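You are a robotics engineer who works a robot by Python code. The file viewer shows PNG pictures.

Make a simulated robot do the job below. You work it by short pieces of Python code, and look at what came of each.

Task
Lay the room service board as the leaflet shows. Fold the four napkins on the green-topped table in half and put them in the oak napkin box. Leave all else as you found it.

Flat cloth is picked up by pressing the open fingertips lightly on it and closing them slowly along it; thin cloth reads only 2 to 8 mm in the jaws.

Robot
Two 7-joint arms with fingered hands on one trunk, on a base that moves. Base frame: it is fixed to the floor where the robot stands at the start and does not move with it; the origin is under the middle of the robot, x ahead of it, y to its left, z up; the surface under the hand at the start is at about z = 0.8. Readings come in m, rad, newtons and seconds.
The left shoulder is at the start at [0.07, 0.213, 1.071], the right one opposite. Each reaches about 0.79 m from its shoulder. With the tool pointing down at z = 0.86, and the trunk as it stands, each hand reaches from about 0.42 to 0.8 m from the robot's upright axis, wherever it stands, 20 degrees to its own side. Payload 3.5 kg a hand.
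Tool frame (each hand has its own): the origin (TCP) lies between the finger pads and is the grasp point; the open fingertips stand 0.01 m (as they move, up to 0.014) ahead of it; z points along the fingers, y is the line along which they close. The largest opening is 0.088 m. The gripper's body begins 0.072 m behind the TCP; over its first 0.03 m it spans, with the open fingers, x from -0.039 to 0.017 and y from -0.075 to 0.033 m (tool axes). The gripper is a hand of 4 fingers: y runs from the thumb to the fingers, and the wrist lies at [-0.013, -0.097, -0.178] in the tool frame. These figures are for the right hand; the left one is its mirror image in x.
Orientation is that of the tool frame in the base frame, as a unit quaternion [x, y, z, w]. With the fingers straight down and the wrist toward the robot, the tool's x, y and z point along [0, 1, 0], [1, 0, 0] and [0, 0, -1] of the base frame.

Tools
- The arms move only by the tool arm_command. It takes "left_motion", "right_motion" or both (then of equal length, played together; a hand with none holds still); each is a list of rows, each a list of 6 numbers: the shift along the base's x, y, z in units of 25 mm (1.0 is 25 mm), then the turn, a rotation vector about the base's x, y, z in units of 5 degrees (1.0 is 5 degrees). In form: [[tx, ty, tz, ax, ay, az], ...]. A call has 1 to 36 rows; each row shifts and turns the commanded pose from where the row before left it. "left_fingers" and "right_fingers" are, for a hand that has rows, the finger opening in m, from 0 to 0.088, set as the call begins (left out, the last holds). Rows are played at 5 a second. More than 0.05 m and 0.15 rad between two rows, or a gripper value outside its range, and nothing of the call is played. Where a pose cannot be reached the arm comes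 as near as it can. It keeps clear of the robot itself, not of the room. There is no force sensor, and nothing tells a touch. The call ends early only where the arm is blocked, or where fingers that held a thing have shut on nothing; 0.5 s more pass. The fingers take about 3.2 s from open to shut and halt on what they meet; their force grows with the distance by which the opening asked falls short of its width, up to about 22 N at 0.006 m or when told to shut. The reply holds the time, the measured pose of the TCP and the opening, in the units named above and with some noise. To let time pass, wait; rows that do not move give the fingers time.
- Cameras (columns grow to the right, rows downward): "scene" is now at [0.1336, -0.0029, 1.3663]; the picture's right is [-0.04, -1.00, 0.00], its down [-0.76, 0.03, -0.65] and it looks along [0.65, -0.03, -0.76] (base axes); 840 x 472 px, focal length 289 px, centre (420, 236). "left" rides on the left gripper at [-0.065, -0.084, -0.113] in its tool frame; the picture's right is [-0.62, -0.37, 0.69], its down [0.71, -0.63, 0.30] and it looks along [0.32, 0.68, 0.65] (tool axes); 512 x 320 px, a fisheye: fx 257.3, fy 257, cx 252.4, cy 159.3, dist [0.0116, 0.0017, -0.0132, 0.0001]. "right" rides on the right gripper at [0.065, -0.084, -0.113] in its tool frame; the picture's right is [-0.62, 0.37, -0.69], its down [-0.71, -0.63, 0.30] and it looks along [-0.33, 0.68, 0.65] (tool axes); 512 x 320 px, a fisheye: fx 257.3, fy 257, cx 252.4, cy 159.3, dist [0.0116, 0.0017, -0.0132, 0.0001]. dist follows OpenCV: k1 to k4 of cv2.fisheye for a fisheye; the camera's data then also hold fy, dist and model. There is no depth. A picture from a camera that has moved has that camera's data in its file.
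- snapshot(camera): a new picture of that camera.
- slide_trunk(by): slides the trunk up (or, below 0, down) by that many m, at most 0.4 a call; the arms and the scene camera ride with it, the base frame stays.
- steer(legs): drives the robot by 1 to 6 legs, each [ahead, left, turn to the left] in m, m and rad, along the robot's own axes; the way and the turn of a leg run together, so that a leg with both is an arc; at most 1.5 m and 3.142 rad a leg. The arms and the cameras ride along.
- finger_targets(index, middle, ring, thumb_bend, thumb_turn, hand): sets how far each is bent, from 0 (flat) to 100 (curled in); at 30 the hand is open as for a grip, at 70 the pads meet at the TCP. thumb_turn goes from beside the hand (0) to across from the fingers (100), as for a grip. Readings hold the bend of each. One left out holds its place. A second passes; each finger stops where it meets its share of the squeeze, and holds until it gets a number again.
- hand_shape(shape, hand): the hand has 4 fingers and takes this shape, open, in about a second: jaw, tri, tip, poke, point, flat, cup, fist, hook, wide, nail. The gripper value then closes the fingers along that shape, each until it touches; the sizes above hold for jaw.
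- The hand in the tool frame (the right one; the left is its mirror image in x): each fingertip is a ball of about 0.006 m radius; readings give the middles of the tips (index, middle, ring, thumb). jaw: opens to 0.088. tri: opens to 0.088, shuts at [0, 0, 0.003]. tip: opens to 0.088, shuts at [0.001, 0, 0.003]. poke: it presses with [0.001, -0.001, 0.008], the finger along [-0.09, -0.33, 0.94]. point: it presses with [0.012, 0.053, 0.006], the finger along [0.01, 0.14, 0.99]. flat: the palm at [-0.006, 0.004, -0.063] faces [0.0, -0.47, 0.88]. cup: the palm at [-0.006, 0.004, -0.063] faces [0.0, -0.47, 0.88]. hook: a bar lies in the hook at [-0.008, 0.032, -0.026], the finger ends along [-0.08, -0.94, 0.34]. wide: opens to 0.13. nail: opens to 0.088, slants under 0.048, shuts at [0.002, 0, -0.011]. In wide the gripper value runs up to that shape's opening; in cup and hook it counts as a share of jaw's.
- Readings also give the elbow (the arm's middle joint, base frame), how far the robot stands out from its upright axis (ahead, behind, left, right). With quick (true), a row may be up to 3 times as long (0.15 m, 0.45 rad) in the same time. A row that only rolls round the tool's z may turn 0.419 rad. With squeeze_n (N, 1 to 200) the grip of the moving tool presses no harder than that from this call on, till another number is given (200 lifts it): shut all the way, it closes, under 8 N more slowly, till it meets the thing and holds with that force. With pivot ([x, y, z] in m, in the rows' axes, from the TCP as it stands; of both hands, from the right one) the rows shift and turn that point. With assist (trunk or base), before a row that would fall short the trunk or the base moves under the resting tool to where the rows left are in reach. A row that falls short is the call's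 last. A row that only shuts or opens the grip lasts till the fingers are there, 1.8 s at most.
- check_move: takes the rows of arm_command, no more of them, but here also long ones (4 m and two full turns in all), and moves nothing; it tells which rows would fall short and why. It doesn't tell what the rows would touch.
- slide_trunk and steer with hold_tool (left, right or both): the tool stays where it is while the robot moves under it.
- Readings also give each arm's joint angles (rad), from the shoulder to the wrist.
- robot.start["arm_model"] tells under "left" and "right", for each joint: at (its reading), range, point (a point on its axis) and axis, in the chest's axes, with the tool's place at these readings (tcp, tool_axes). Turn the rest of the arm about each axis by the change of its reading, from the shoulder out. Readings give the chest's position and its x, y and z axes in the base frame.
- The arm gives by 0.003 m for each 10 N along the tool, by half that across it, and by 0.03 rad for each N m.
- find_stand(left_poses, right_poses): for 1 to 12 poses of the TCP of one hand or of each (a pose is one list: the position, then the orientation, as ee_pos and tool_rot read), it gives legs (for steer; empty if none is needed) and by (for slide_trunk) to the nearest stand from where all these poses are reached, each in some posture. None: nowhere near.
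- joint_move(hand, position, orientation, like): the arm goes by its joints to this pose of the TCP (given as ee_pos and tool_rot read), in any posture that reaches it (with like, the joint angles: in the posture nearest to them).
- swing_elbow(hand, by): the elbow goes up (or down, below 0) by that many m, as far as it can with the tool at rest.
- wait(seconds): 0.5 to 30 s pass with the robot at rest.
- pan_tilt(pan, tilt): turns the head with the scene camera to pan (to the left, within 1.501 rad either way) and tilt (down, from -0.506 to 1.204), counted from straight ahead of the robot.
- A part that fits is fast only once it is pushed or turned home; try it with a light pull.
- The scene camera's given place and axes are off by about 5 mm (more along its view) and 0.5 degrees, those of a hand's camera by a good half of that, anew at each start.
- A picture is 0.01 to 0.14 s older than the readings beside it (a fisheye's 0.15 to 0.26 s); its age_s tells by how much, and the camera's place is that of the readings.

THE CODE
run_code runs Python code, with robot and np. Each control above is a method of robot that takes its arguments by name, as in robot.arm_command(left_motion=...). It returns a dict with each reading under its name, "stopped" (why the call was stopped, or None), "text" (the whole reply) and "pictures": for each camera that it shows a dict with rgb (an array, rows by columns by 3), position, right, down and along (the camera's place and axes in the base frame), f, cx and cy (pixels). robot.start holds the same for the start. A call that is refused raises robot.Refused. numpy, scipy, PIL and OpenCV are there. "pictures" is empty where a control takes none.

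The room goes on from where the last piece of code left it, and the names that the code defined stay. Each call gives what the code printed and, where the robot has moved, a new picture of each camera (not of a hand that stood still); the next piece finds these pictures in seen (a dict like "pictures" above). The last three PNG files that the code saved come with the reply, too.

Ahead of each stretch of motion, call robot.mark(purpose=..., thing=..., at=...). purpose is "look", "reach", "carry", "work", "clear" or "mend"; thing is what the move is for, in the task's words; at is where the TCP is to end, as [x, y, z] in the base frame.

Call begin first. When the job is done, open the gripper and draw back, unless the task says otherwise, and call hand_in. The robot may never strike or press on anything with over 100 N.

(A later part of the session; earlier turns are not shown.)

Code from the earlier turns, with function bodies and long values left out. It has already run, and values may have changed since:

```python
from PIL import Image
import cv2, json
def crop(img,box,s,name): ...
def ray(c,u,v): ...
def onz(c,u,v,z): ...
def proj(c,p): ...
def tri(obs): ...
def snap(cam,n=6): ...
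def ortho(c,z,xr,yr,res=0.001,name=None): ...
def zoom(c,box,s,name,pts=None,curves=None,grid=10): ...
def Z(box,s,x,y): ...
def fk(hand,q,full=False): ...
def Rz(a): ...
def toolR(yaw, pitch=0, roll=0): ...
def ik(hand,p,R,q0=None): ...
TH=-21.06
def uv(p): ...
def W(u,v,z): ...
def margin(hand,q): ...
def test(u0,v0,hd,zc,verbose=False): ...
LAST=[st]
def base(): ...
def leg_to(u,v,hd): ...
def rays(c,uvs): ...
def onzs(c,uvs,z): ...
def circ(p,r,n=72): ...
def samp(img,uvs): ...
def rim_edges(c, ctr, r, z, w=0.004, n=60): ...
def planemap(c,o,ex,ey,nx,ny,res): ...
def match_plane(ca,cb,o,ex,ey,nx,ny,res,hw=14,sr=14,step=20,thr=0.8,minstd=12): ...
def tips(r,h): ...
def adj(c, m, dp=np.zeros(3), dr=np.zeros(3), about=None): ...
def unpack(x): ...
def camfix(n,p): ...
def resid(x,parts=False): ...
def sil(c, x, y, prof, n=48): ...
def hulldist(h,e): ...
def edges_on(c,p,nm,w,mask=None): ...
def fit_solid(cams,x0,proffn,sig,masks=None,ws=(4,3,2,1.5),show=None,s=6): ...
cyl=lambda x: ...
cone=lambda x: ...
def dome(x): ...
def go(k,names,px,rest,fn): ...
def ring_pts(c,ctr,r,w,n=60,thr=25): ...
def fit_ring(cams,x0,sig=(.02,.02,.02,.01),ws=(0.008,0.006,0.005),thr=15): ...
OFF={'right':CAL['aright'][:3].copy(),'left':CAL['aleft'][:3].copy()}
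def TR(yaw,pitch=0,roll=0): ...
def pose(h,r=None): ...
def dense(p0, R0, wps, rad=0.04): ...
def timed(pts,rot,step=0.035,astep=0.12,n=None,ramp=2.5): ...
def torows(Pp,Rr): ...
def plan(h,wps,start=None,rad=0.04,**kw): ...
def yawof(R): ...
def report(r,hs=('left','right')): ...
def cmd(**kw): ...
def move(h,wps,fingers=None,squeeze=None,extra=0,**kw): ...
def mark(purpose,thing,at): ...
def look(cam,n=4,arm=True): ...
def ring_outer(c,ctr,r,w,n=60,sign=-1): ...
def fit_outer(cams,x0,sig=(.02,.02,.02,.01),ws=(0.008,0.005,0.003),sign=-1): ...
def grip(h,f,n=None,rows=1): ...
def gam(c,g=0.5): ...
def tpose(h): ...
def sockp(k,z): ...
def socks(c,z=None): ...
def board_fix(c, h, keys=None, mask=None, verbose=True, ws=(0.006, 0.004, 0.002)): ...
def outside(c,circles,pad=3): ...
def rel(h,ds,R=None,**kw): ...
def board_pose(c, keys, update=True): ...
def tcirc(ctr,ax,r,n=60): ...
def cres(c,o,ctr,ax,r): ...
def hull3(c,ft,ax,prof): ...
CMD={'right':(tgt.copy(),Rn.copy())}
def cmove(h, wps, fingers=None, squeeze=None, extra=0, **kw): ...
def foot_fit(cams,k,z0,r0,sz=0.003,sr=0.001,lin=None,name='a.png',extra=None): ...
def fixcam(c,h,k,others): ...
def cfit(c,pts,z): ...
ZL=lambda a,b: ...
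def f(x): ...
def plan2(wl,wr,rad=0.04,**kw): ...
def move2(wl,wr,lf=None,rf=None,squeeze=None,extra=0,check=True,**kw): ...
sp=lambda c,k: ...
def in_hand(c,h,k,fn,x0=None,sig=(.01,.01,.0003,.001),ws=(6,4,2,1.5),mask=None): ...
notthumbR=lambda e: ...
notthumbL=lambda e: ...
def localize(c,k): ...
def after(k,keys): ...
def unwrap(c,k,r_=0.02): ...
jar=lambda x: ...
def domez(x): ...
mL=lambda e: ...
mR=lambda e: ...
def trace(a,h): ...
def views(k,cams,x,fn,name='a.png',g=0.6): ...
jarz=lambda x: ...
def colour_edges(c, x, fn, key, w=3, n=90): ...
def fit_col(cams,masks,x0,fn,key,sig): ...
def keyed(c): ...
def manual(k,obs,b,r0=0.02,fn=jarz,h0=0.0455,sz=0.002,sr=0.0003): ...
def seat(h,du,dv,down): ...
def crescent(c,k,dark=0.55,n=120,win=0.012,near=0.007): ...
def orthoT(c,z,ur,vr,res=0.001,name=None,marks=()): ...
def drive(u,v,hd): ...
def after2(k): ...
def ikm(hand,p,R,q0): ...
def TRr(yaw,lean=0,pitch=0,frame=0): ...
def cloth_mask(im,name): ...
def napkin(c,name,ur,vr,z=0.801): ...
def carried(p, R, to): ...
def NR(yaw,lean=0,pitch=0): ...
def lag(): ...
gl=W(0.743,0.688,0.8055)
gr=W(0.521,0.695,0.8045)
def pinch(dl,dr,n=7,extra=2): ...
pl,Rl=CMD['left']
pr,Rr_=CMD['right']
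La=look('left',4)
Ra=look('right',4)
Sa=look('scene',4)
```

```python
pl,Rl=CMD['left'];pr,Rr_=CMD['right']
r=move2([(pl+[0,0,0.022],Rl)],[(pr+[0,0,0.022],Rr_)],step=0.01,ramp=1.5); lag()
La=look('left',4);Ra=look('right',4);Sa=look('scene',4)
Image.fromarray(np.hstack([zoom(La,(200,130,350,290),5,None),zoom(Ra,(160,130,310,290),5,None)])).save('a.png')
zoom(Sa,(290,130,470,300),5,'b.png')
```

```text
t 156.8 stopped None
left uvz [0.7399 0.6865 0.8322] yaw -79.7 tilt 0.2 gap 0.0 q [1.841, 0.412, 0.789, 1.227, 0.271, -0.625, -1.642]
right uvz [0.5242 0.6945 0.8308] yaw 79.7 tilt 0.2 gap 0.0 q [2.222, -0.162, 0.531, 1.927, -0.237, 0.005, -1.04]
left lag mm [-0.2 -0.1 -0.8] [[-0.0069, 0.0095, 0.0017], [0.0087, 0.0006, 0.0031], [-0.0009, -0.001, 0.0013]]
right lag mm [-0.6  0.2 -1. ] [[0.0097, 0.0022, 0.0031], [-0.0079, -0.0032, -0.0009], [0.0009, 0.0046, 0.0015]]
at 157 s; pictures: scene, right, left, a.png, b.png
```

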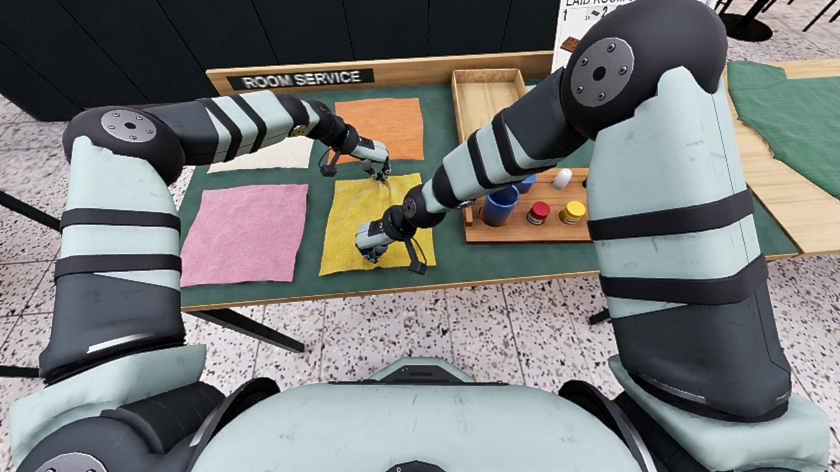

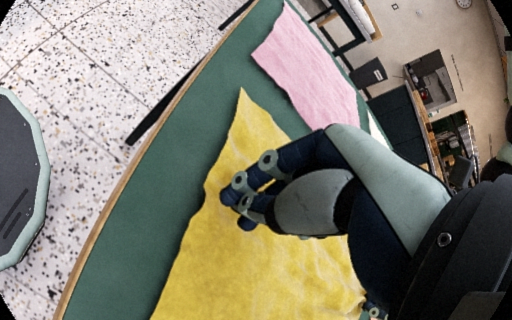

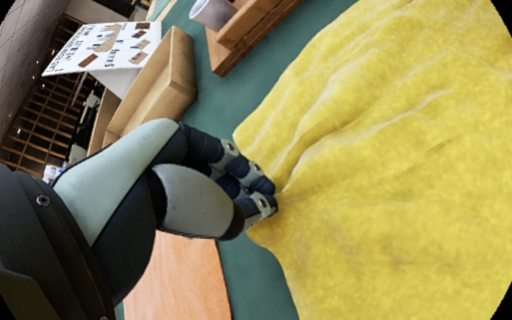

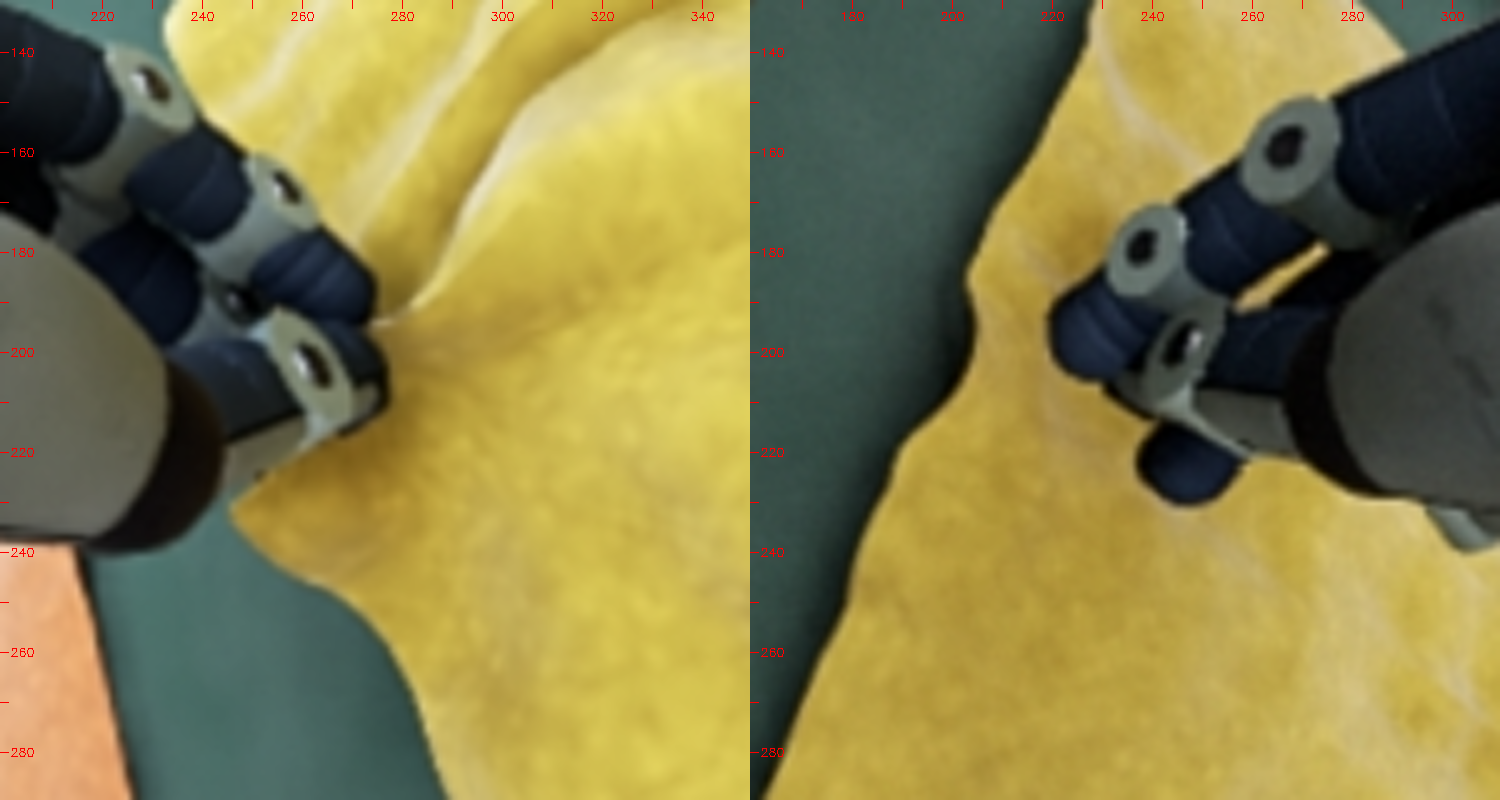

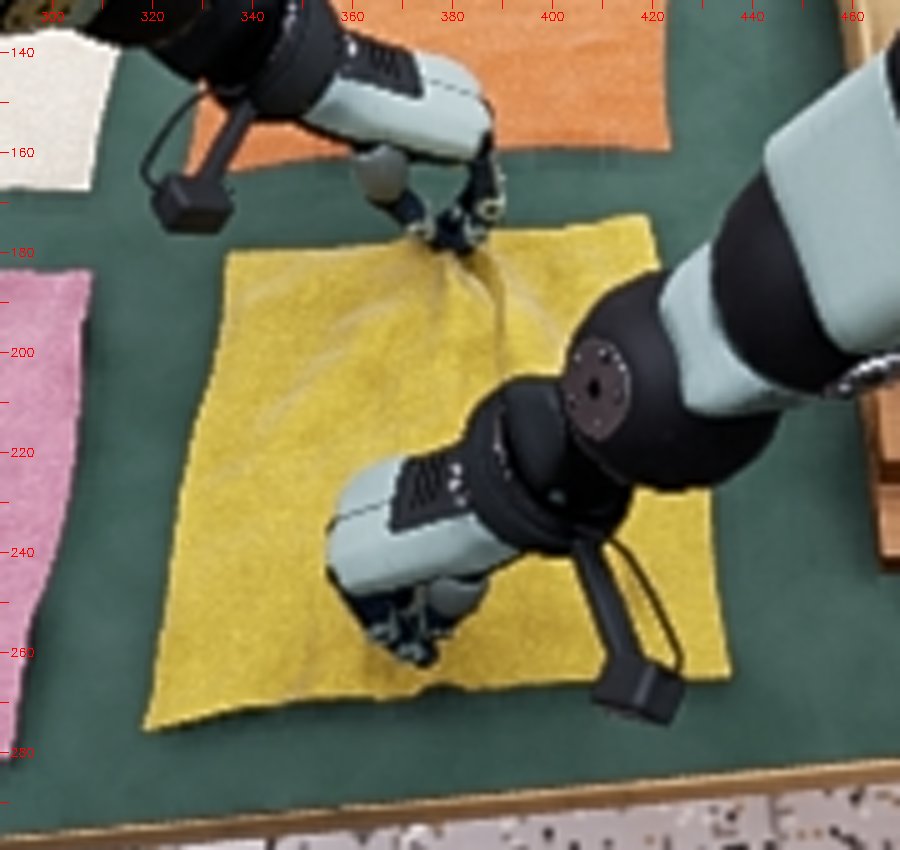

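```python
a_=uv(onz(Sa,318.3,275.7,0.802));b_=uv(onz(Sa,435.6,265.2,0.802)); print(a_,b_,(a_+b_)/2)
vm=(a_[1]+b_[1])/2
mark('mend','yellow napkin',W(0.524,vm+0.003,0.807))
LAST[0]=robot.hand_shape(shape='jaw',hand='right'); print(LAST[0]['right_fingertips'],LAST[0]['right_finger_gap'])
gr=W(0.524,vm+0.003,0.8055)
r=cmove('right',[(gr,NR(80))],fingers=0.055,step=0.006,ramp=2); lag()
Ra=look('right',4); zoom(Ra,(160,130,310,290),5,'a.png')
```

```text
[0.5029 0.8183] [0.5068 0.5685] [0.5049 0.6934]
[[0.0091, 0.0429, 0.0038], [-0.0107, 0.0481, 0.0039], [-0.023, 0.0445, 0.0001], [-0.0023, -0.0476, 0.0017]] 0.0808
t 159.9 stopped None
right uvz [0.5242 0.6986 0.8091] yaw 80.0 tilt 0.1 gap 0.0549 q [2.155, -0.194, 0.511, 1.887, -0.241, 0.03, -1.058]
left lag mm [-0.7  0.1 -0.8] [[-0.0069, 0.0095, 0.0017], [0.0087, 0.0006, 0.0031], [-0.0009, -0.001, 0.0013]]
right lag mm [0.2 2.2 3.6] [[0.0056, 0.0328, 0.0034], [-0.0081, 0.0331, 0.0038], [-0.0007, -0.0336, 0.003]]
at 160 s; pictures: scene, right, a.png
```

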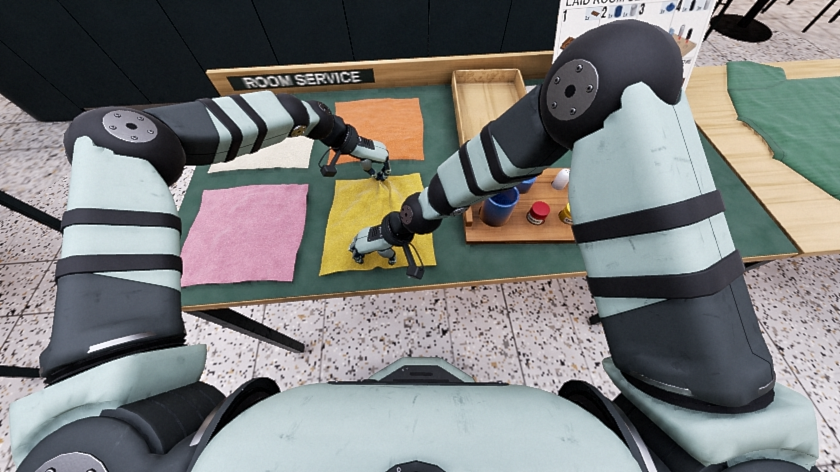

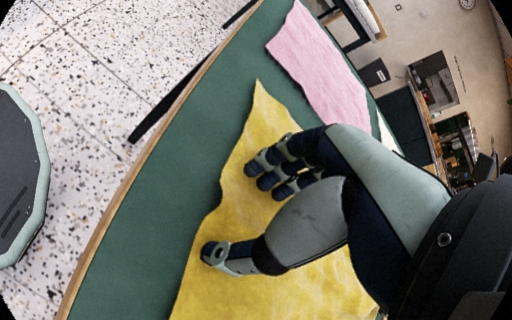

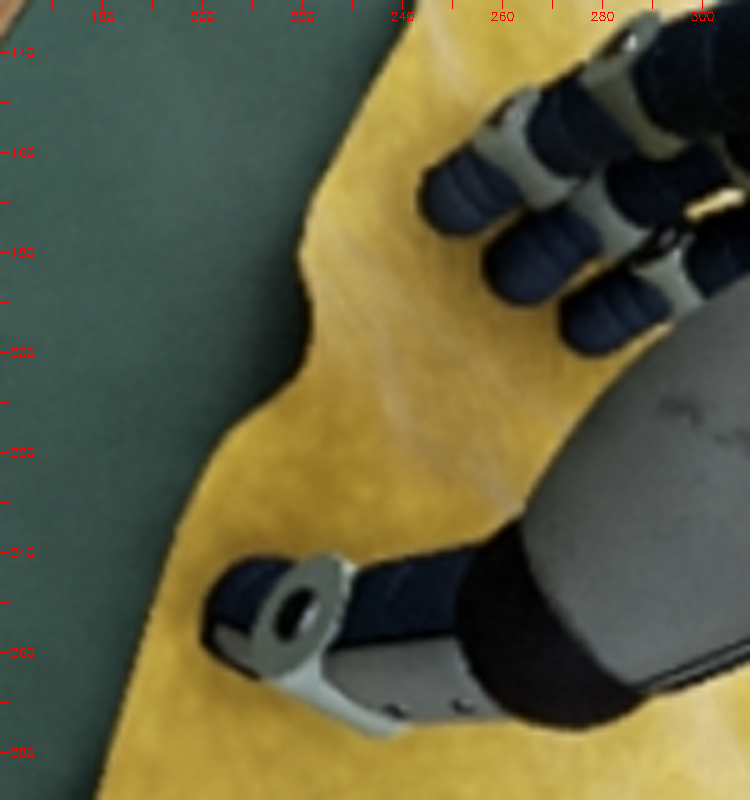

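```python
n=12
rows=[[*(W(0.003/n,0,0.0005*(i<2))/0.025),0,0,0] for i in range(n)]+[[0]*6]*3
r=cmd(right_motion=rows,right_fingers=0.0,squeeze_n=7); CMD['right']=(CMD['right'][0]+W(0.003,0,0.001),CMD['right'][1]); lag(); print(r['right_bend'],r['right_fingertips'])
Ra=look('right',4); zoom(Ra,(160,130,310,290),5,'a.png')
```

```text
t 164.4 stopped None
right uvz [0.5266 0.6996 0.8088] yaw 80.0 tilt 0.7 gap 0.0148 q [2.147, -0.185, 0.508, 1.88, -0.251, 0.031, -1.066]
left lag mm [-0.5  0.1 -0.7] [[-0.0069, 0.0095, 0.0017], [0.0087, 0.0006, 0.0031], [-0.0009, -0.001, 0.0013]]
right lag mm [-0.4  3.2  2.3] [[0.0055, 0.0178, 0.003], [-0.0096, 0.0107, 0.0029], [0.0004, -0.0047, 0.0001]]
[59.0, 67.0, 67.0, 65.0, 100.0] [[0.0055, 0.0178, 0.003], [-0.0096, 0.0107, 0.0029], [-0.0229, 0.0084, 0.0], [0.0004, -0.0047, 0.0001]]
at 165 s; pictures: scene, right, a.png
```

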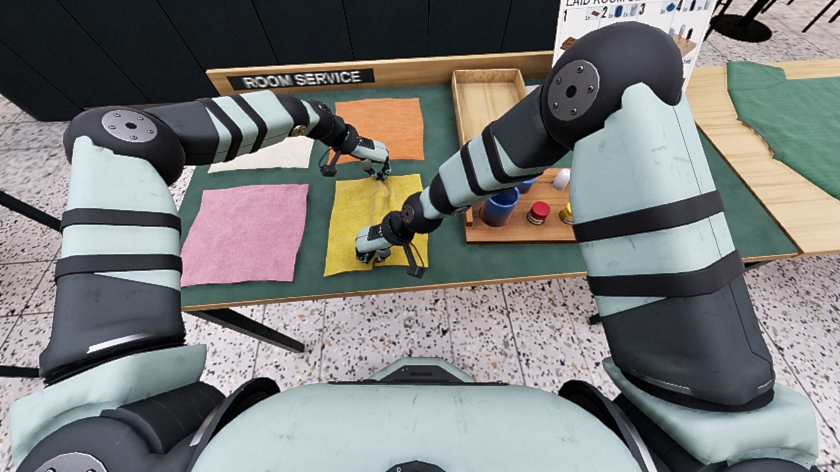

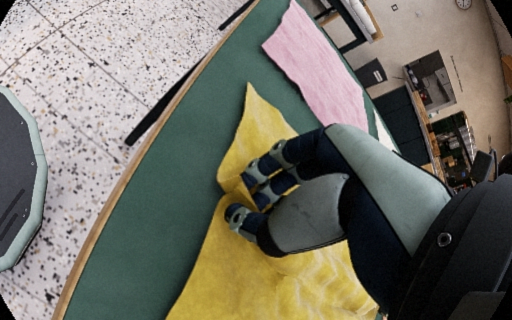

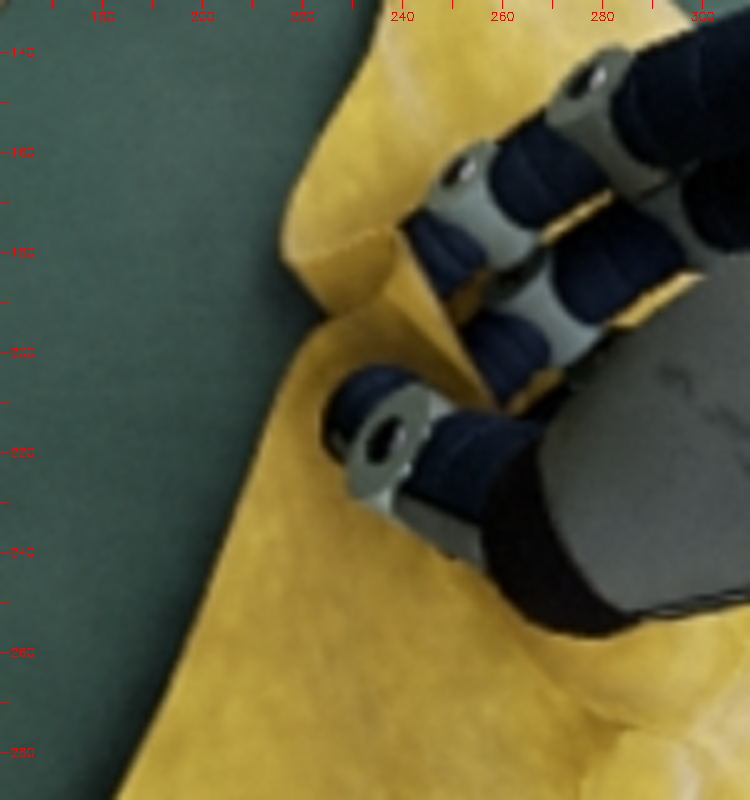

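```python
rows=[[0,0,0.0008/0.025,0,0,0]]*3+[[0]*6]*2
r=cmd(right_motion=rows,right_fingers=0.0,squeeze_n=12); CMD['right']=(CMD['right'][0]+[0,0,0.0024],CMD['right'][1]); lag(); print(r['right_bend'],r['right_fingertips'])
Ra=look('right',4); zoom(Ra,(160,130,310,290),5,'a.png')
```

```text
t 165.9 stopped None
right uvz [0.5269 0.6974 0.8084] yaw 80.0 tilt 0.1 gap 0.0104 q [2.154, -0.188, 0.508, 1.883, -0.244, 0.03, -1.063]
left lag mm [-0.2 -0.1 -0.7] [[-0.0069, 0.0095, 0.0017], [0.0087, 0.0006, 0.0031], [-0.0009, -0.001, 0.0013]]
right lag mm [-0.1  1.  -0.5] [[0.0036, 0.0101, 0.0015], [-0.0096, 0.0107, 0.0029], [0.0008, -0.0011, -0.0008]]
[67.0, 67.0, 70.0, 75.0, 100.0] [[0.0036, 0.0101, 0.0015], [-0.0096, 0.0107, 0.0029], [-0.0234, 0.0065, 0.0007], [0.0008, -0.0011, -0.0008]]
at 166 s; pictures: scene, right, a.png
```

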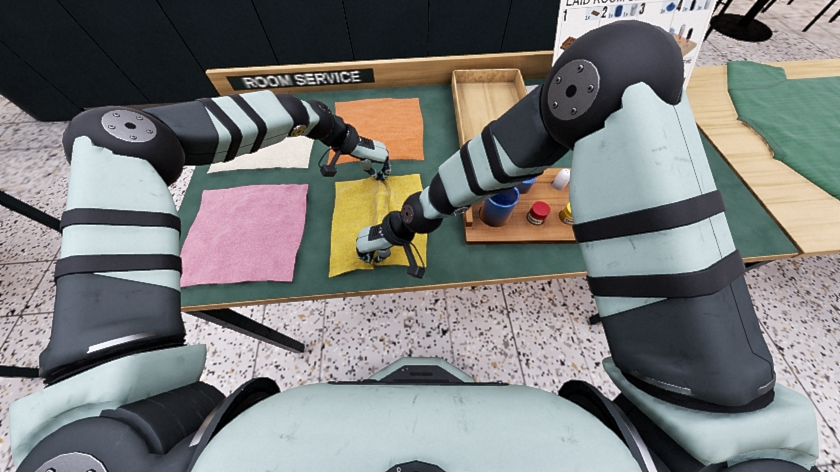

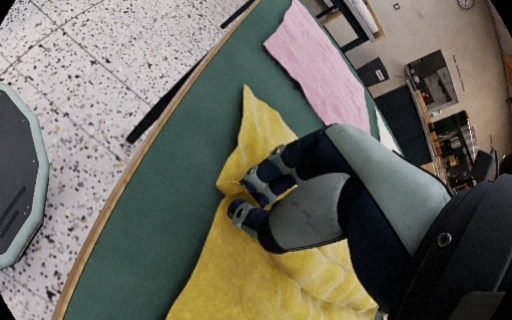

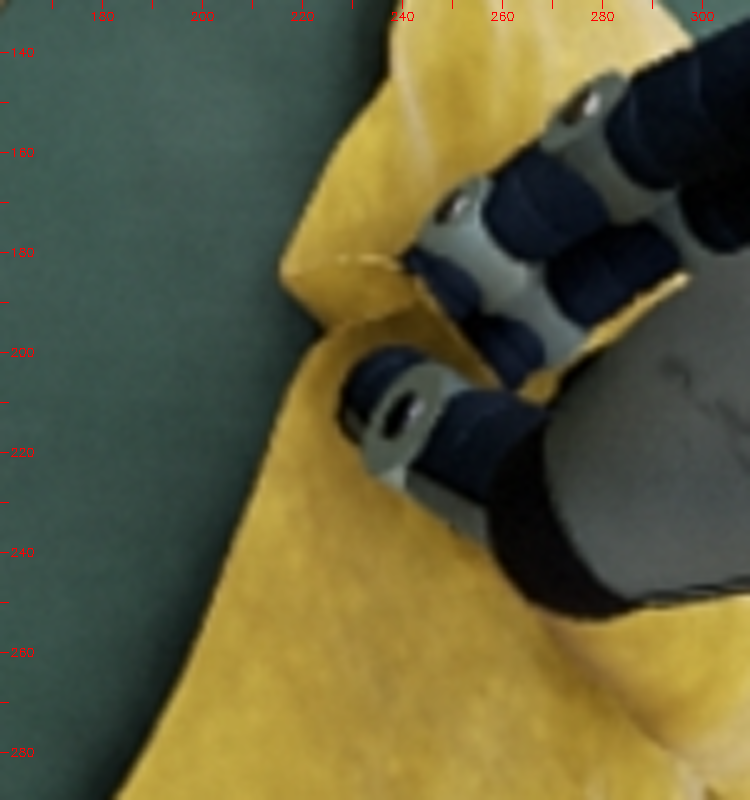

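```python
pl,Rl=CMD['left'];pr,Rr_=CMD['right']
mark('work','yellow napkin',[pr[0],pr[1],0.96])
r=move2([(np.r_[pl[:2],0.96],Rl)],[(np.r_[pr[:2],0.96],Rr_)],step=0.02,ramp=3); lag()
La=look('left',4);Ra=look('right',4);Sa=look('scene',4)
zoom(Sa,(280,100,480,300),5,'b.png')
```

```text
t 168.4 stopped None
code14:44: RuntimeWarning: invalid value encountered in arccos
  p,R=pose(h,r); q=p+OFF[h]; print(h,'uvz',np.r_[uv(q),q[2]],'yaw %.1f'%yawof(R),'tilt %.1f'%np.degrees(np.arccos(-R[2,2])),'gap',r[h+'_finger_gap'],'q',r[h+'_joint angles'])
left uvz [0.7403 0.687  0.9594] yaw -79.7 tilt nan gap 0.0 q [2.11, 0.415, 0.791, 1.26, 0.363, -0.799, -1.539]
right uvz [0.5263 0.696  0.9588] yaw 79.8 tilt 0.2 gap 0.0103 q [2.553, -0.049, 0.644, 1.957, -0.216, -0.274, -0.864]
left lag mm [ 0.1  0.5 -0.6] [[-0.0069, 0.0095, 0.0017], [0.0087, 0.0006, 0.0031], [-0.0009, -0.001, 0.0013]]
right lag mm [-0.7 -0.4 -1.2] [[0.0036, 0.0101, 0.0015], [-0.0096, 0.0107, 0.0029], [0.0008, -0.0011, -0.0008]]
at 169 s; pictures: scene, right, left, b.png
```

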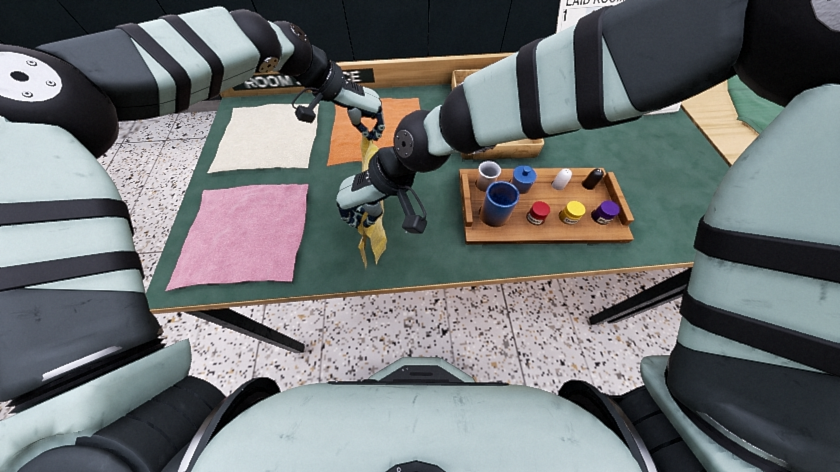

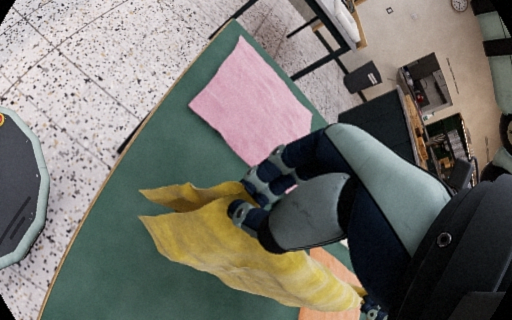

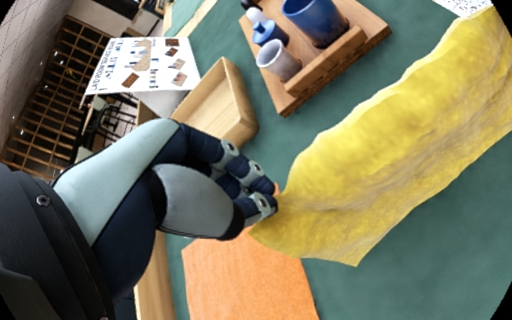

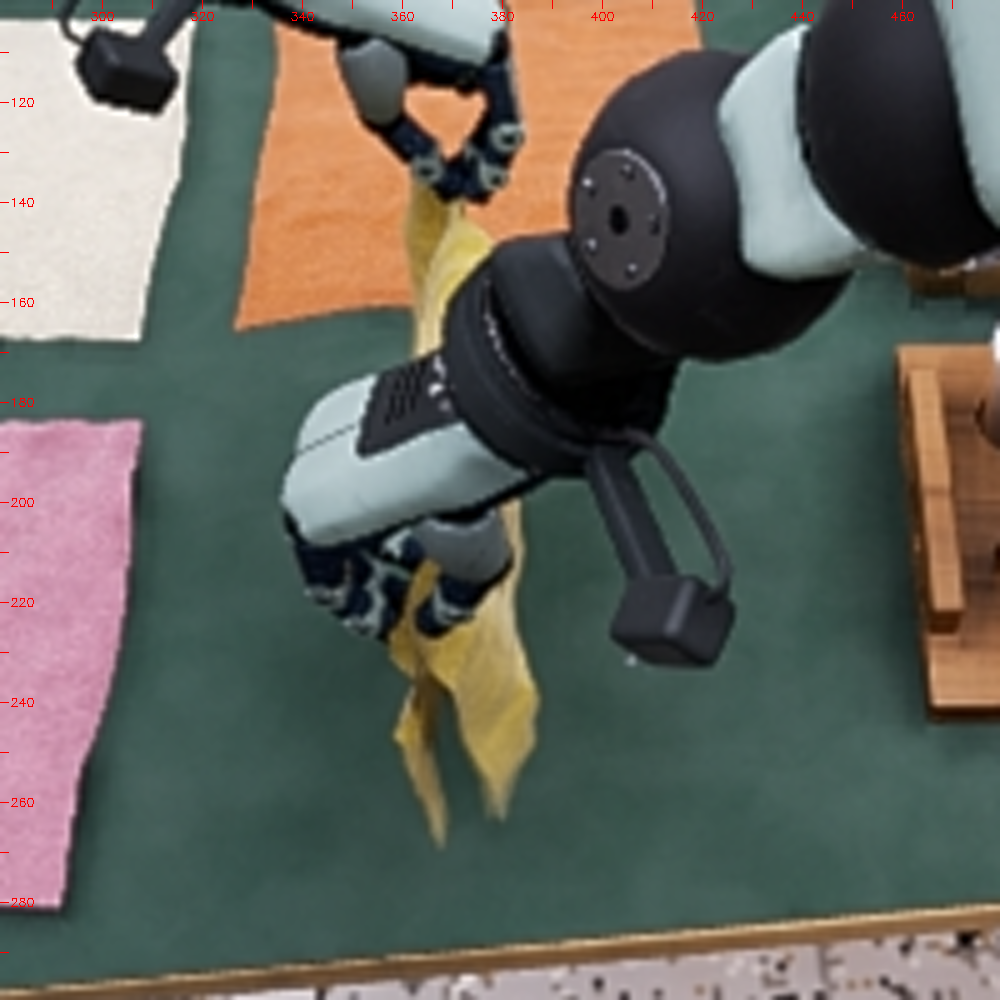

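```python
def report(r,hs=('left','right')):
    print('t',r['t'],'stopped',r['stopped'])
    for h in hs:
        p,R=pose(h,r); q=p+OFF[h]; print(h,'uvz',np.r_[uv(q),q[2]],'yaw %.1f'%yawof(R),'tilt %.1f'%np.degrees(np.arccos(min(1,-R[2,2]))),'gap',r[h+'_finger_gap'],'q',r[h+'_joint angles'])
for a_,b_ in [((367.3,269.3),(139,190.5)),((379.5,264),(139,216))]:
    p_,e=tri([(Sa,*a_),(Ra,*b_)]); print(uv(p_),p_[2],e[0])
qL=r['left_joint angles'];qR=r['right_joint angles']
for hd,v0 in [(-12,0.35),(-13,0.345),(-11,0.33)]:
    print(hd,v0)
    for hand,uu,dv_,oris in [('left',1.055,-0.0065,[(-60,22,4),(-65,26,5)]),('right',0.843,0.0065,[(70,0,0),(60,0,0)])]:
      for ori in oris:
        row=''
        for v_,z in [(0.41,0.935),(0.37,0.88),(0.335,0.835),(0.312,0.816),(0.312,0.90)]:
            p_=Rz(-hd)@np.array([uu-0.29,v_+dv_-v0,z-1.10]); q,e=ikm(hand,p_,Rz(-hd)@TRr(*ori),qL if hand=='left' else qR)
            row+=(' %.2f'%(q[3] if hand=='left' else q[1]+0.4)) if e<0.1 else '  -- '
        print('  ',hand,ori,row)
for ori in [(-60,22,4),(-65,26,5)]:
    R_=TRr(*ori); print(ori,'camera',R_@[-0.065,-0.084,-0.113],'wrist',R_@[0.013,-0.097,-0.178])
print('camera R',TRr(70)@[0.065,-0.084,-0.113],'wrist',TRr(70)@[-0.013,-0.097,-0.178])
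```

```text
[0.4865 0.7081] 0.8597769338513701 0.003370207818576612
[0.4942 0.6853] 0.8659983808967535 0.005266786445864906
-12 0.35
   left (-60, 22, 4)  0.85 0.74 0.53 0.29 0.56
   left (-65, 26, 5)  0.92 0.82 0.64 0.45 0.68
   right (70, 0, 0)  0.09 0.16 0.22 0.26 0.29
   right (60, 0, 0)  0.09 0.16 0.21 0.26 0.29
-13 0.345
   left (-60, 22, 4)  0.89 0.80 0.62 0.42 0.63
   left (-65, 26, 5)  0.96 0.87 0.71 0.56 0.73
   right (70, 0, 0)  0.06 0.13 0.19 0.23 0.26
   right (60, 0, 0)  0.05 0.12 0.18 0.22 0.26
-11 0.33
   left (-60, 22, 4)  0.84 0.75 0.55 0.32 0.58
   left (-65, 26, 5)  0.91 0.82 0.65 0.49 0.70
   right (70, 0, 0)  0.06 0.14 0.21 0.24 0.27
   right (60, 0, 0)  0.06 0.13 0.19 0.23 0.27
(-60, 22, 4) camera [-0.1336  0.0261  0.0744] wrist [-0.1016  0.0668  0.1627]
(-65, 26, 5) camera [-0.1359  0.036   0.0655] wrist [-0.1071  0.0726  0.1566]
camera R [-0.0898 -0.0567  0.113 ] wrist [-0.021  -0.0956  0.178 ]
at 169 s; pictures: none, as the robot has not moved
```

```python
import inspect
cs=look('scene'); cl=look('left'); cr=look('right')
zoom(cs,(0,0,840,472),2,'s.png',grid=0)
Image.fromarray(np.vstack([cv2.resize(cl['rgb'],None,fx=1.6,fy=1.6),cv2.resize(cr['rgb'],None,fx=1.6,fy=1.6)]).astype(np.uint8)).save('h.png')
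```

```text
at 170 s; pictures: s.png, h.png
```

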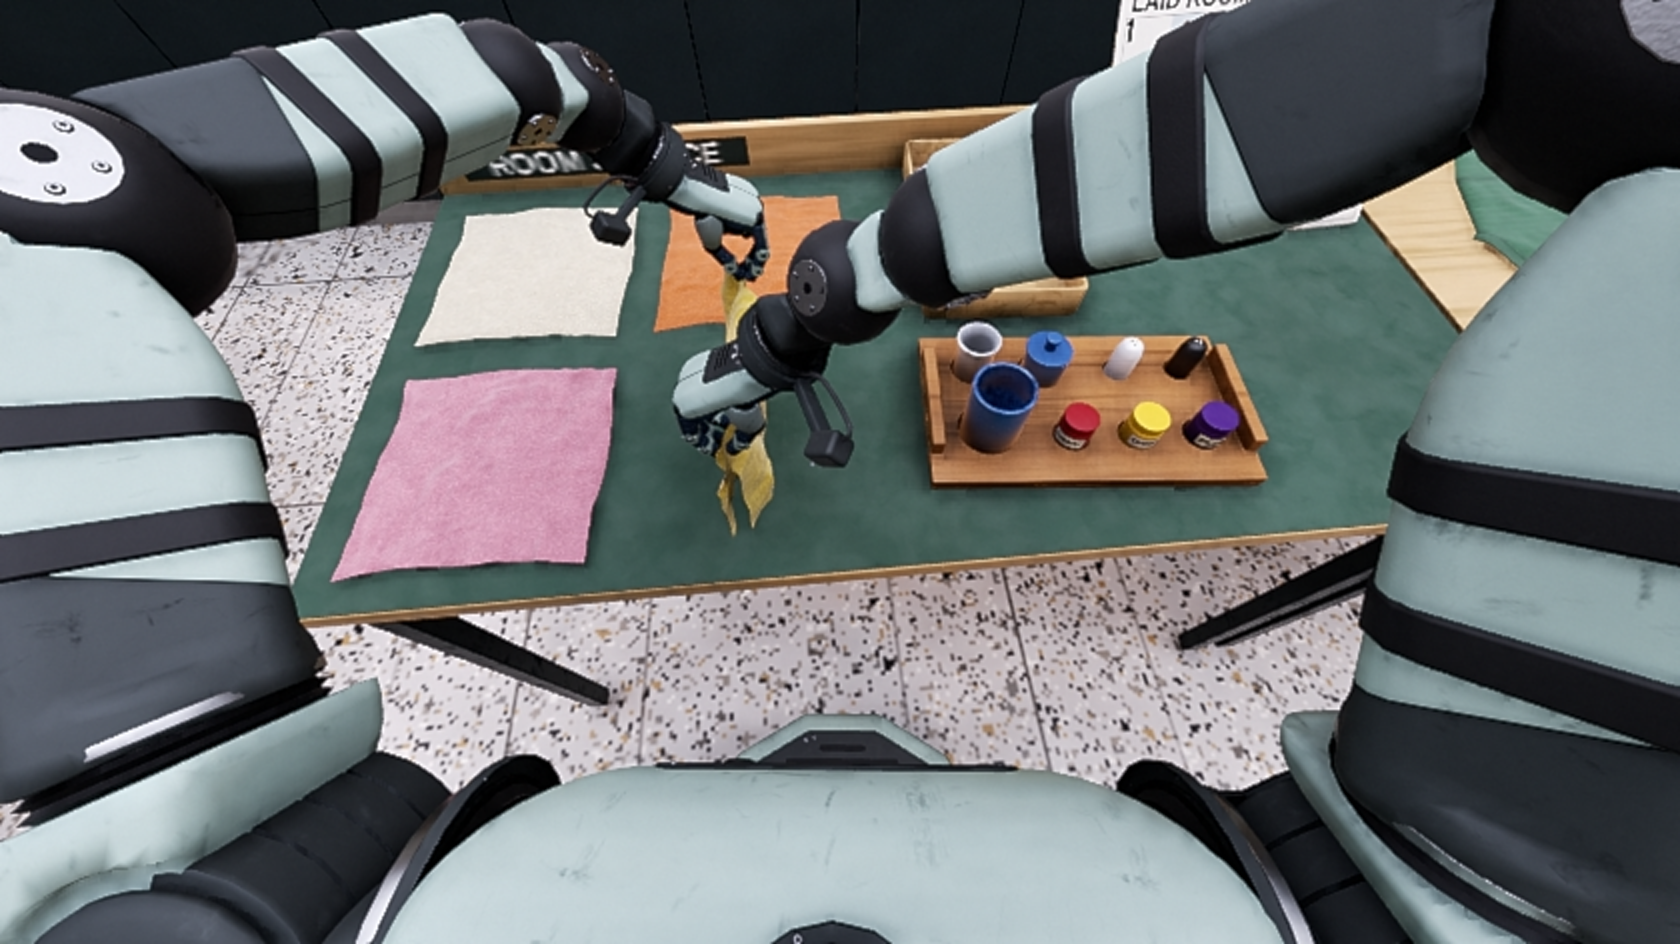

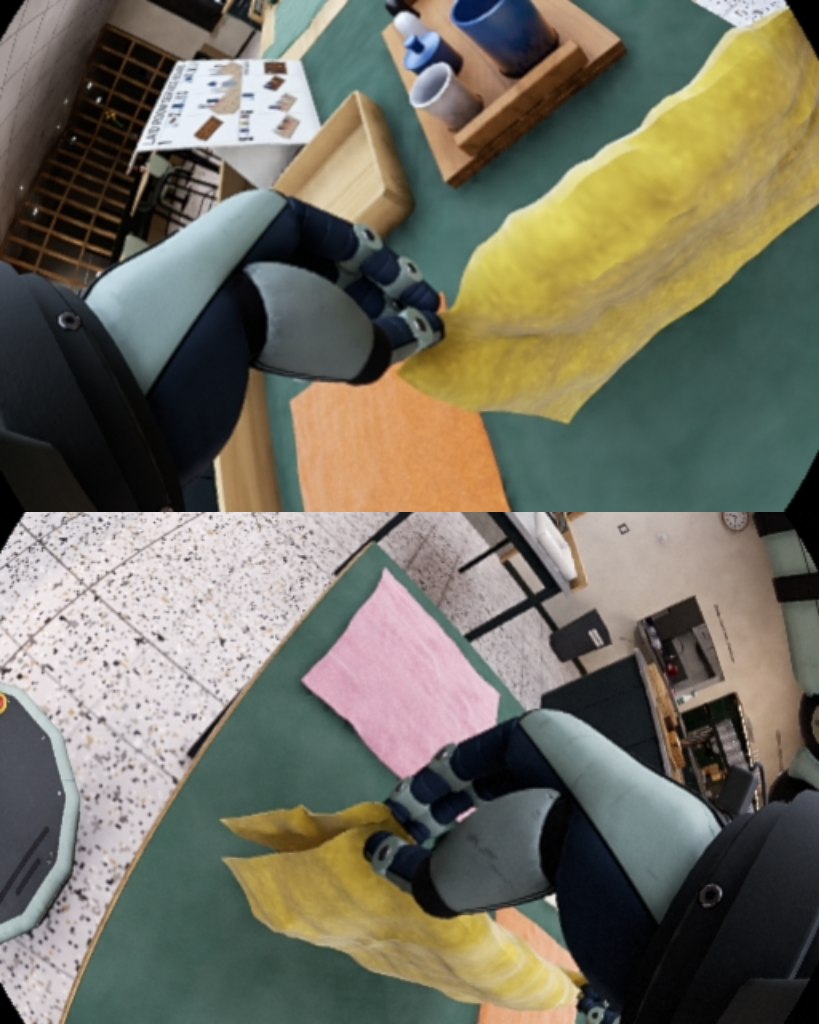

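```python
def reach(hand,uvz,R,st,zc=1.10,q0=None):
    o=W(st[0],st[1],zc); A=Rz(TH+st[2])
    p=A.T@(W(*uvz)-o); q0=np.array(LAST[0][hand+'_joint angles']) if q0 is None else q0
    return ikm(hand,p,A.T@R,q0)
# sanity
print(reach('left',(0.740,0.687,0.96),NR(-80),(0.1408,0.6326,-4.8)))
path=[(0.41,0.94),(0.37,0.88),(0.312,0.816)]
for uL in (1.065,1.075):
  for hd in (-12,-17,-22):
    for v0 in (0.30,0.35,0.40):
        st=(0.29,v0,hd); out=[]
        for o in [(-65,26,5),(-75,20,4),(-80,12,2)]:
            e=[reach('left',(uL,v-0.0065,z),NR(*o),st) for v,z in path]; out.append('L%s %.2f el%.2f'%(o[:2],max(x[1] for x in e),min(x[0][3] for x in e)))
        for o in [(70,),(60,),(80,)]:
            e=[reach('right',(uL-0.213,v+0.0065,z),NR(*o),st) for v,z in path]; out.append('R%s %.2f'%(o[0],max(x[1] for x in e)))
        print(uL,hd,v0,' | '.join(out))
```

```text
(array([ 2.0879,  0.3916,  0.7872,  1.2103,  0.3564, -0.8277, -1.5451]), np.float64(9.294048500153656e-07))
1.065 -12 0.3 L(-65, 26) 0.00 el0.51 | L(-75, 20) 1.42 el0.29 | L(-80, 12) 3.59 el0.29 | R70 0.93 | R60 0.50 | R80 1.57
1.065 -12 0.35 L(-65, 26) 0.39 el0.29 | L(-75, 20) 2.22 el0.29 | L(-80, 12) 4.32 el0.29 | R70 0.00 | R60 0.00 | R80 0.00
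1.065 -12 0.4 L(-65, 26) 1.73 el0.29 | L(-75, 20) 3.35 el0.29 | L(-80, 12) 5.35 el0.29 | R70 0.00 | R60 0.00 | R80 0.00
1.065 -17 0.3 L(-65, 26) 0.00 el0.78 | L(-75, 20) 0.05 el0.29 | L(-80, 12) 2.27 el0.29 | R70 2.93 | R60 2.45 | R80 3.62
1.065 -17 0.35 L(-65, 26) 0.00 el0.62 | L(-75, 20) 0.78 el0.29 | L(-80, 12) 2.93 el0.29 | R70 0.77 | R60 0.24 | R80 1.50
1.065 -17 0.4 L(-65, 26) 0.15 el0.29 | L(-75, 20) 1.85 el0.29 | L(-80, 12) 3.90 el0.29 | R70 0.00 | R60 0.00 | R80 0.00
1.065 -22 0.3 L(-65, 26) 0.00 el0.96 | L(-75, 20) 0.00 el0.67 | L(-80, 12) 1.04 el0.29 | R70 4.96 | R60 4.46 | R80 5.67
1.065 -22 0.35 L(-65, 26) 0.00 el0.85 | L(-75, 20) 0.00 el0.52 | L(-80, 12) 1.62 el0.29 | R70 2.79 | R60 2.22 | R80 3.56
1.065 -22 0.4 L(-65, 26) 0.00 el0.66 | L(-75, 20) 0.41 el0.29 | L(-80, 12) 2.53 el0.29 | R70 0.87 | R60 0.25 | R80 1.69
1.075 -12 0.3 L(-65, 26) 0.19 el0.29 | L(-75, 20) 2.18 el0.29 | L(-80, 12) 4.33 el0.29 | R70 1.42 | R60 0.98 | R80 2.09
1.075 -12 0.35 L(-65, 26) 1.18 el0.29 | L(-75, 20) 2.98 el0.29 | L(-80, 12) 5.06 el0.29 | R70 0.00 | R60 0.00 | R80 0.00
1.075 -12 0.4 L(-65, 26) 2.52 el0.29 | L(-75, 20) 4.11 el0.29 | L(-80, 12) 6.09 el0.29 | R70 0.00 | R60 0.00 | R80 0.00
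1.075 -17 0.3 L(-65, 26) 0.00 el0.66 | L(-75, 20) 0.80 el0.29 | L(-80, 12) 3.00 el0.29 | R70 3.44 | R60 2.95 | R80 4.15
1.075 -17 0.35 L(-65, 26) 0.00 el0.43 | L(-75, 20) 1.53 el0.29 | L(-80, 12) 3.67 el0.29 | R70 1.31 | R60 0.76 | R80 2.05
1.075 -17 0.4 L(-65, 26) 0.92 el0.29 | L(-75, 20) 2.60 el0.29 | L(-80, 12) 4.64 el0.29 | R70 0.00 | R60 0.00 | R80 0.18
1.075 -22 0.3 L(-65, 26) 0.00 el0.86 | L(-75, 20) 0.00 el0.50 | L(-80, 12) 1.76 el0.29 | R70 5.48 | R60 4.96 | R80 6.21
1.075 -22 0.35 L(-65, 26) 0.00 el0.74 | L(-75, 20) 0.17 el0.29 | L(-80, 12) 2.35 el0.29 | R70 3.34 | R60 2.75 | R80 4.12
1.075 -22 0.4 L(-65, 26) 0.00 el0.50 | L(-75, 20) 1.15 el0.29 | L(-80, 12) 3.25 el0.29 | R70 1.45 | R60 0.81 | R80 2.28
at 170 s; pictures: none, as the robot has not moved
```

```python
for uL in (1.068,1.075):
  for st in [(0.292,0.345,-13),(0.292,0.36,-14.5),(0.292,0.33,-11)]:
        out=[]
        for o in [(-65,26,5),(-60,26,5),(-55,24,5),(-65,30,6),(-70,32,6),(-60,30,6)]:
            e=[reach('left',(uL,v-0.0065,z),NR(*o),st) for v,z in path]; out.append('L%s %.2f el%.2f'%(o[:2],max(x[1] for x in e),min(x[0][3] for x in e)))
        for o in [(70,),(62,)]:
            e=[reach('right',(uL-0.213,v+0.0065,z),NR(*o),st) for v,z in path]; out.append('R%s %.2f'%(o[0],max(x[1] for x in e)))
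        print(uL,st,' | '.join(out))
for o in [(-65,26,5),(-60,26,5),(-65,30,6)]:
    R=NR(*o); f=lambda t:np.r_[uv(R@np.array(t)),(R@np.array(t))[2]].round(3)
    print(o,'cam',f([-0.065,-0.084,-0.113]),'wrist',f([0.013,-0.097,-0.178]),'ring',f([0.023,0.006,0]),'idx',f([-0.005,0.006,0.003]),'thumb',f([0,-0.007,0.003]),'body',f([0.039,0.033,-0.072]),f([-0.017,-0.075,-0.072]),f([0.039,-0.075,-0.072]))
```

```text
1.068 (0.292, 0.345, -13) L(-65, 26) 0.04 el0.29 | L(-60, 26) 0.00 el0.36 | L(-55, 24) 0.00 el0.32 | L(-65, 30) 0.00 el0.52 | L(-70, 32) 0.00 el0.53 | L(-60, 30) 0.00 el0.55 | R70 0.00 | R62 0.00
1.068 (0.292, 0.36, -14.5) L(-65, 26) 0.00 el0.32 | L(-60, 26) 0.00 el0.39 | L(-55, 24) 0.00 el0.33 | L(-65, 30) 0.00 el0.54 | L(-70, 32) 0.00 el0.56 | L(-60, 30) 0.00 el0.56 | R70 0.00 | R62 0.00
1.068 (0.292, 0.33, -11) L(-65, 26) 0.33 el0.29 | L(-60, 26) 0.08 el0.29 | L(-55, 24) 0.16 el0.29 | L(-65, 30) 0.00 el0.44 | L(-70, 32) 0.00 el0.45 | L(-60, 30) 0.00 el0.49 | R70 0.00 | R62 0.00
1.075 (0.292, 0.345, -13) L(-65, 26) 0.59 el0.29 | L(-60, 26) 0.36 el0.29 | L(-55, 24) 0.44 el0.29 | L(-65, 30) 0.00 el0.33 | L(-70, 32) 0.00 el0.35 | L(-60, 30) 0.00 el0.40 | R70 0.00 | R62 0.00
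1.075 (0.292, 0.36, -14.5) L(-65, 26) 0.48 el0.29 | L(-60, 26) 0.26 el0.29 | L(-55, 24) 0.36 el0.29 | L(-65, 30) 0.00 el0.38 | L(-70, 32) 0.00 el0.40 | L(-60, 30) 0.00 el0.42 | R70 0.00 | R62 0.00
1.075 (0.292, 0.33, -11) L(-65, 26) 0.89 el0.29 | L(-60, 26) 0.63 el0.29 | L(-55, 24) 0.71 el0.29 | L(-65, 30) 0.20 el0.29 | L(-70, 32) 0.20 el0.29 | L(-60, 30) 0.00 el0.30 | R70 0.00 | R62 0.00
(-65, 26, 5) cam [-0.136  0.036  0.065] wrist [-0.107  0.073  0.157] ring [0.021 0.004 0.011] idx [-0.    -0.007 -0.004] thumb [-0.002  0.007 -0.003] body [ 0.014 -0.022  0.084] [-0.076  0.052  0.051] [-0.031  0.076  0.075]
(-60, 26, 5) cam [-0.139  0.024  0.065] wrist [-0.113  0.063  0.157] ring [0.02  0.006 0.011] idx [ 0.    -0.007 -0.004] thumb [-0.002  0.006 -0.003] body [ 0.016 -0.021  0.084] [-0.08   0.046  0.051] [-0.038  0.073  0.075]
(-65, 30, 6) cam [-0.14   0.034  0.056] wrist [-0.118  0.07   0.15 ] ring [0.02  0.004 0.012] idx [ 0.    -0.007 -0.004] thumb [-0.001  0.007 -0.003] body [ 0.008 -0.023  0.085] [-0.08   0.051  0.046] [-0.037  0.074  0.074]
at 170 s; pictures: none, as the robot has not moved
```

```python
ST=(0.292,0.35,-13.5)
def test(oL,oR,uL=1.068,sp=0.212,st=ST,path=[(0.41,0.945),(0.37,0.88),(0.335,0.835),(0.312,0.816)]):
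    wl=[carried(W(uL,v-0.0065,z),NR(*oL),st) for v,z in path]
    wr=[carried(W(uL-sp,v+0.0065,z),NR(*oR),st) for v,z in path]
    # pre-pose then lay
    a=plan2([wl[0]],[wr[0]]); save=dict(CMD); CMD['left']=wl[0]; CMD['right']=wr[0]
    b=plan2(wl[1:],wr[1:]); CMD.update(save)
    rows={k:a[k]+b[k] for k in a}
    print(oL,oR,len(a['left_motion']),len(b['left_motion']),robot.check_move(**rows)['text'][:400])
test((-62,29,6),(70,)); test((-62,29,6),(72,8)); test((-60,26,5),(72,8))
for o in [(70,),(72,8),(75,10)]:
    R=NR(*o); f=lambda t:np.r_[uv(R@np.array(t)),(R@np.array(t))[2]].round(3)
    print(o,'cam',f([0.065,-0.084,-0.113]),'wrist',f([-0.013,-0.097,-0.178]),'ring',f([-0.023,0.006,0]),'knuckle',f([-0.039,0.033,-0.072]),f([-0.039,0.045,-0.04]),'body',f([-0.039,-0.075,-0.072]))
```

```text
(-62, 29, 6) (70,) 8 7 every row is in reach
left fingertips at the last pose, as now bent (base frame): [[1.105, 0.323, 0.811], [1.115, 0.334, 0.816], [1.096, 0.339, 0.872], [1.106, 0.334, 0.813]]
right fingertips at the last pose, as now bent (base frame): [[0.904, 0.397, 0.811], [0.915, 0.389, 0.81], [0.924, 0.378, 0.813], [0.9, 0.385, 0.814]]
(-62, 29, 6) (72, 8) 8 7 every row is in reach
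left fingertips at the last pose, as now bent (base frame): [[1.105, 0.323, 0.811], [1.115, 0.334, 0.816], [1.096, 0.339, 0.872], [1.106, 0.334, 0.813]]
right fingertips at the last pose, as now bent (base frame): [[0.904, 0.397, 0.811], [0.915, 0.389, 0.811], [0.924, 0.379, 0.816], [0.9, 0.385, 0.814]]
(-60, 26, 5) (72, 8) 8 7 every row is in reach
left fingertips at the last pose, as now bent (base frame): [[1.105, 0.323, 0.811], [1.115, 0.335, 0.816], [1.099, 0.339, 0.873], [1.106, 0.334, 0.813]]
right fingertips at the last pose, as now bent (base frame): [[0.904, 0.397, 0.811], [0.915, 0.389, 0.811], [0.924, 0.379, 0.816], [0.9, 0.385, 0.814]]
(70,) cam [-0.09  -0.057  0.113] wrist [-0.021 -0.096  0.178] ring [ 0.024 -0.002  0.   ] knuckle [0.048 0.018 0.072] [0.052 0.029 0.04 ] body [ 0.011 -0.084  0.072]
(72, 8) cam [-0.102 -0.055  0.103] wrist [-0.041 -0.089  0.178] ring [ 0.024 -0.001  0.003] knuckle [0.037 0.023 0.077] [0.045 0.033 0.045] body [ 0.004 -0.08   0.077]
(75, 10) cam [-0.103 -0.059  0.1  ] wrist [-0.043 -0.089  0.178] ring [ 0.023 -0.     0.004] knuckle [0.034 0.025 0.078] [0.042 0.035 0.046] body [ 0.006 -0.079  0.078]
at 170 s; pictures: scene
```

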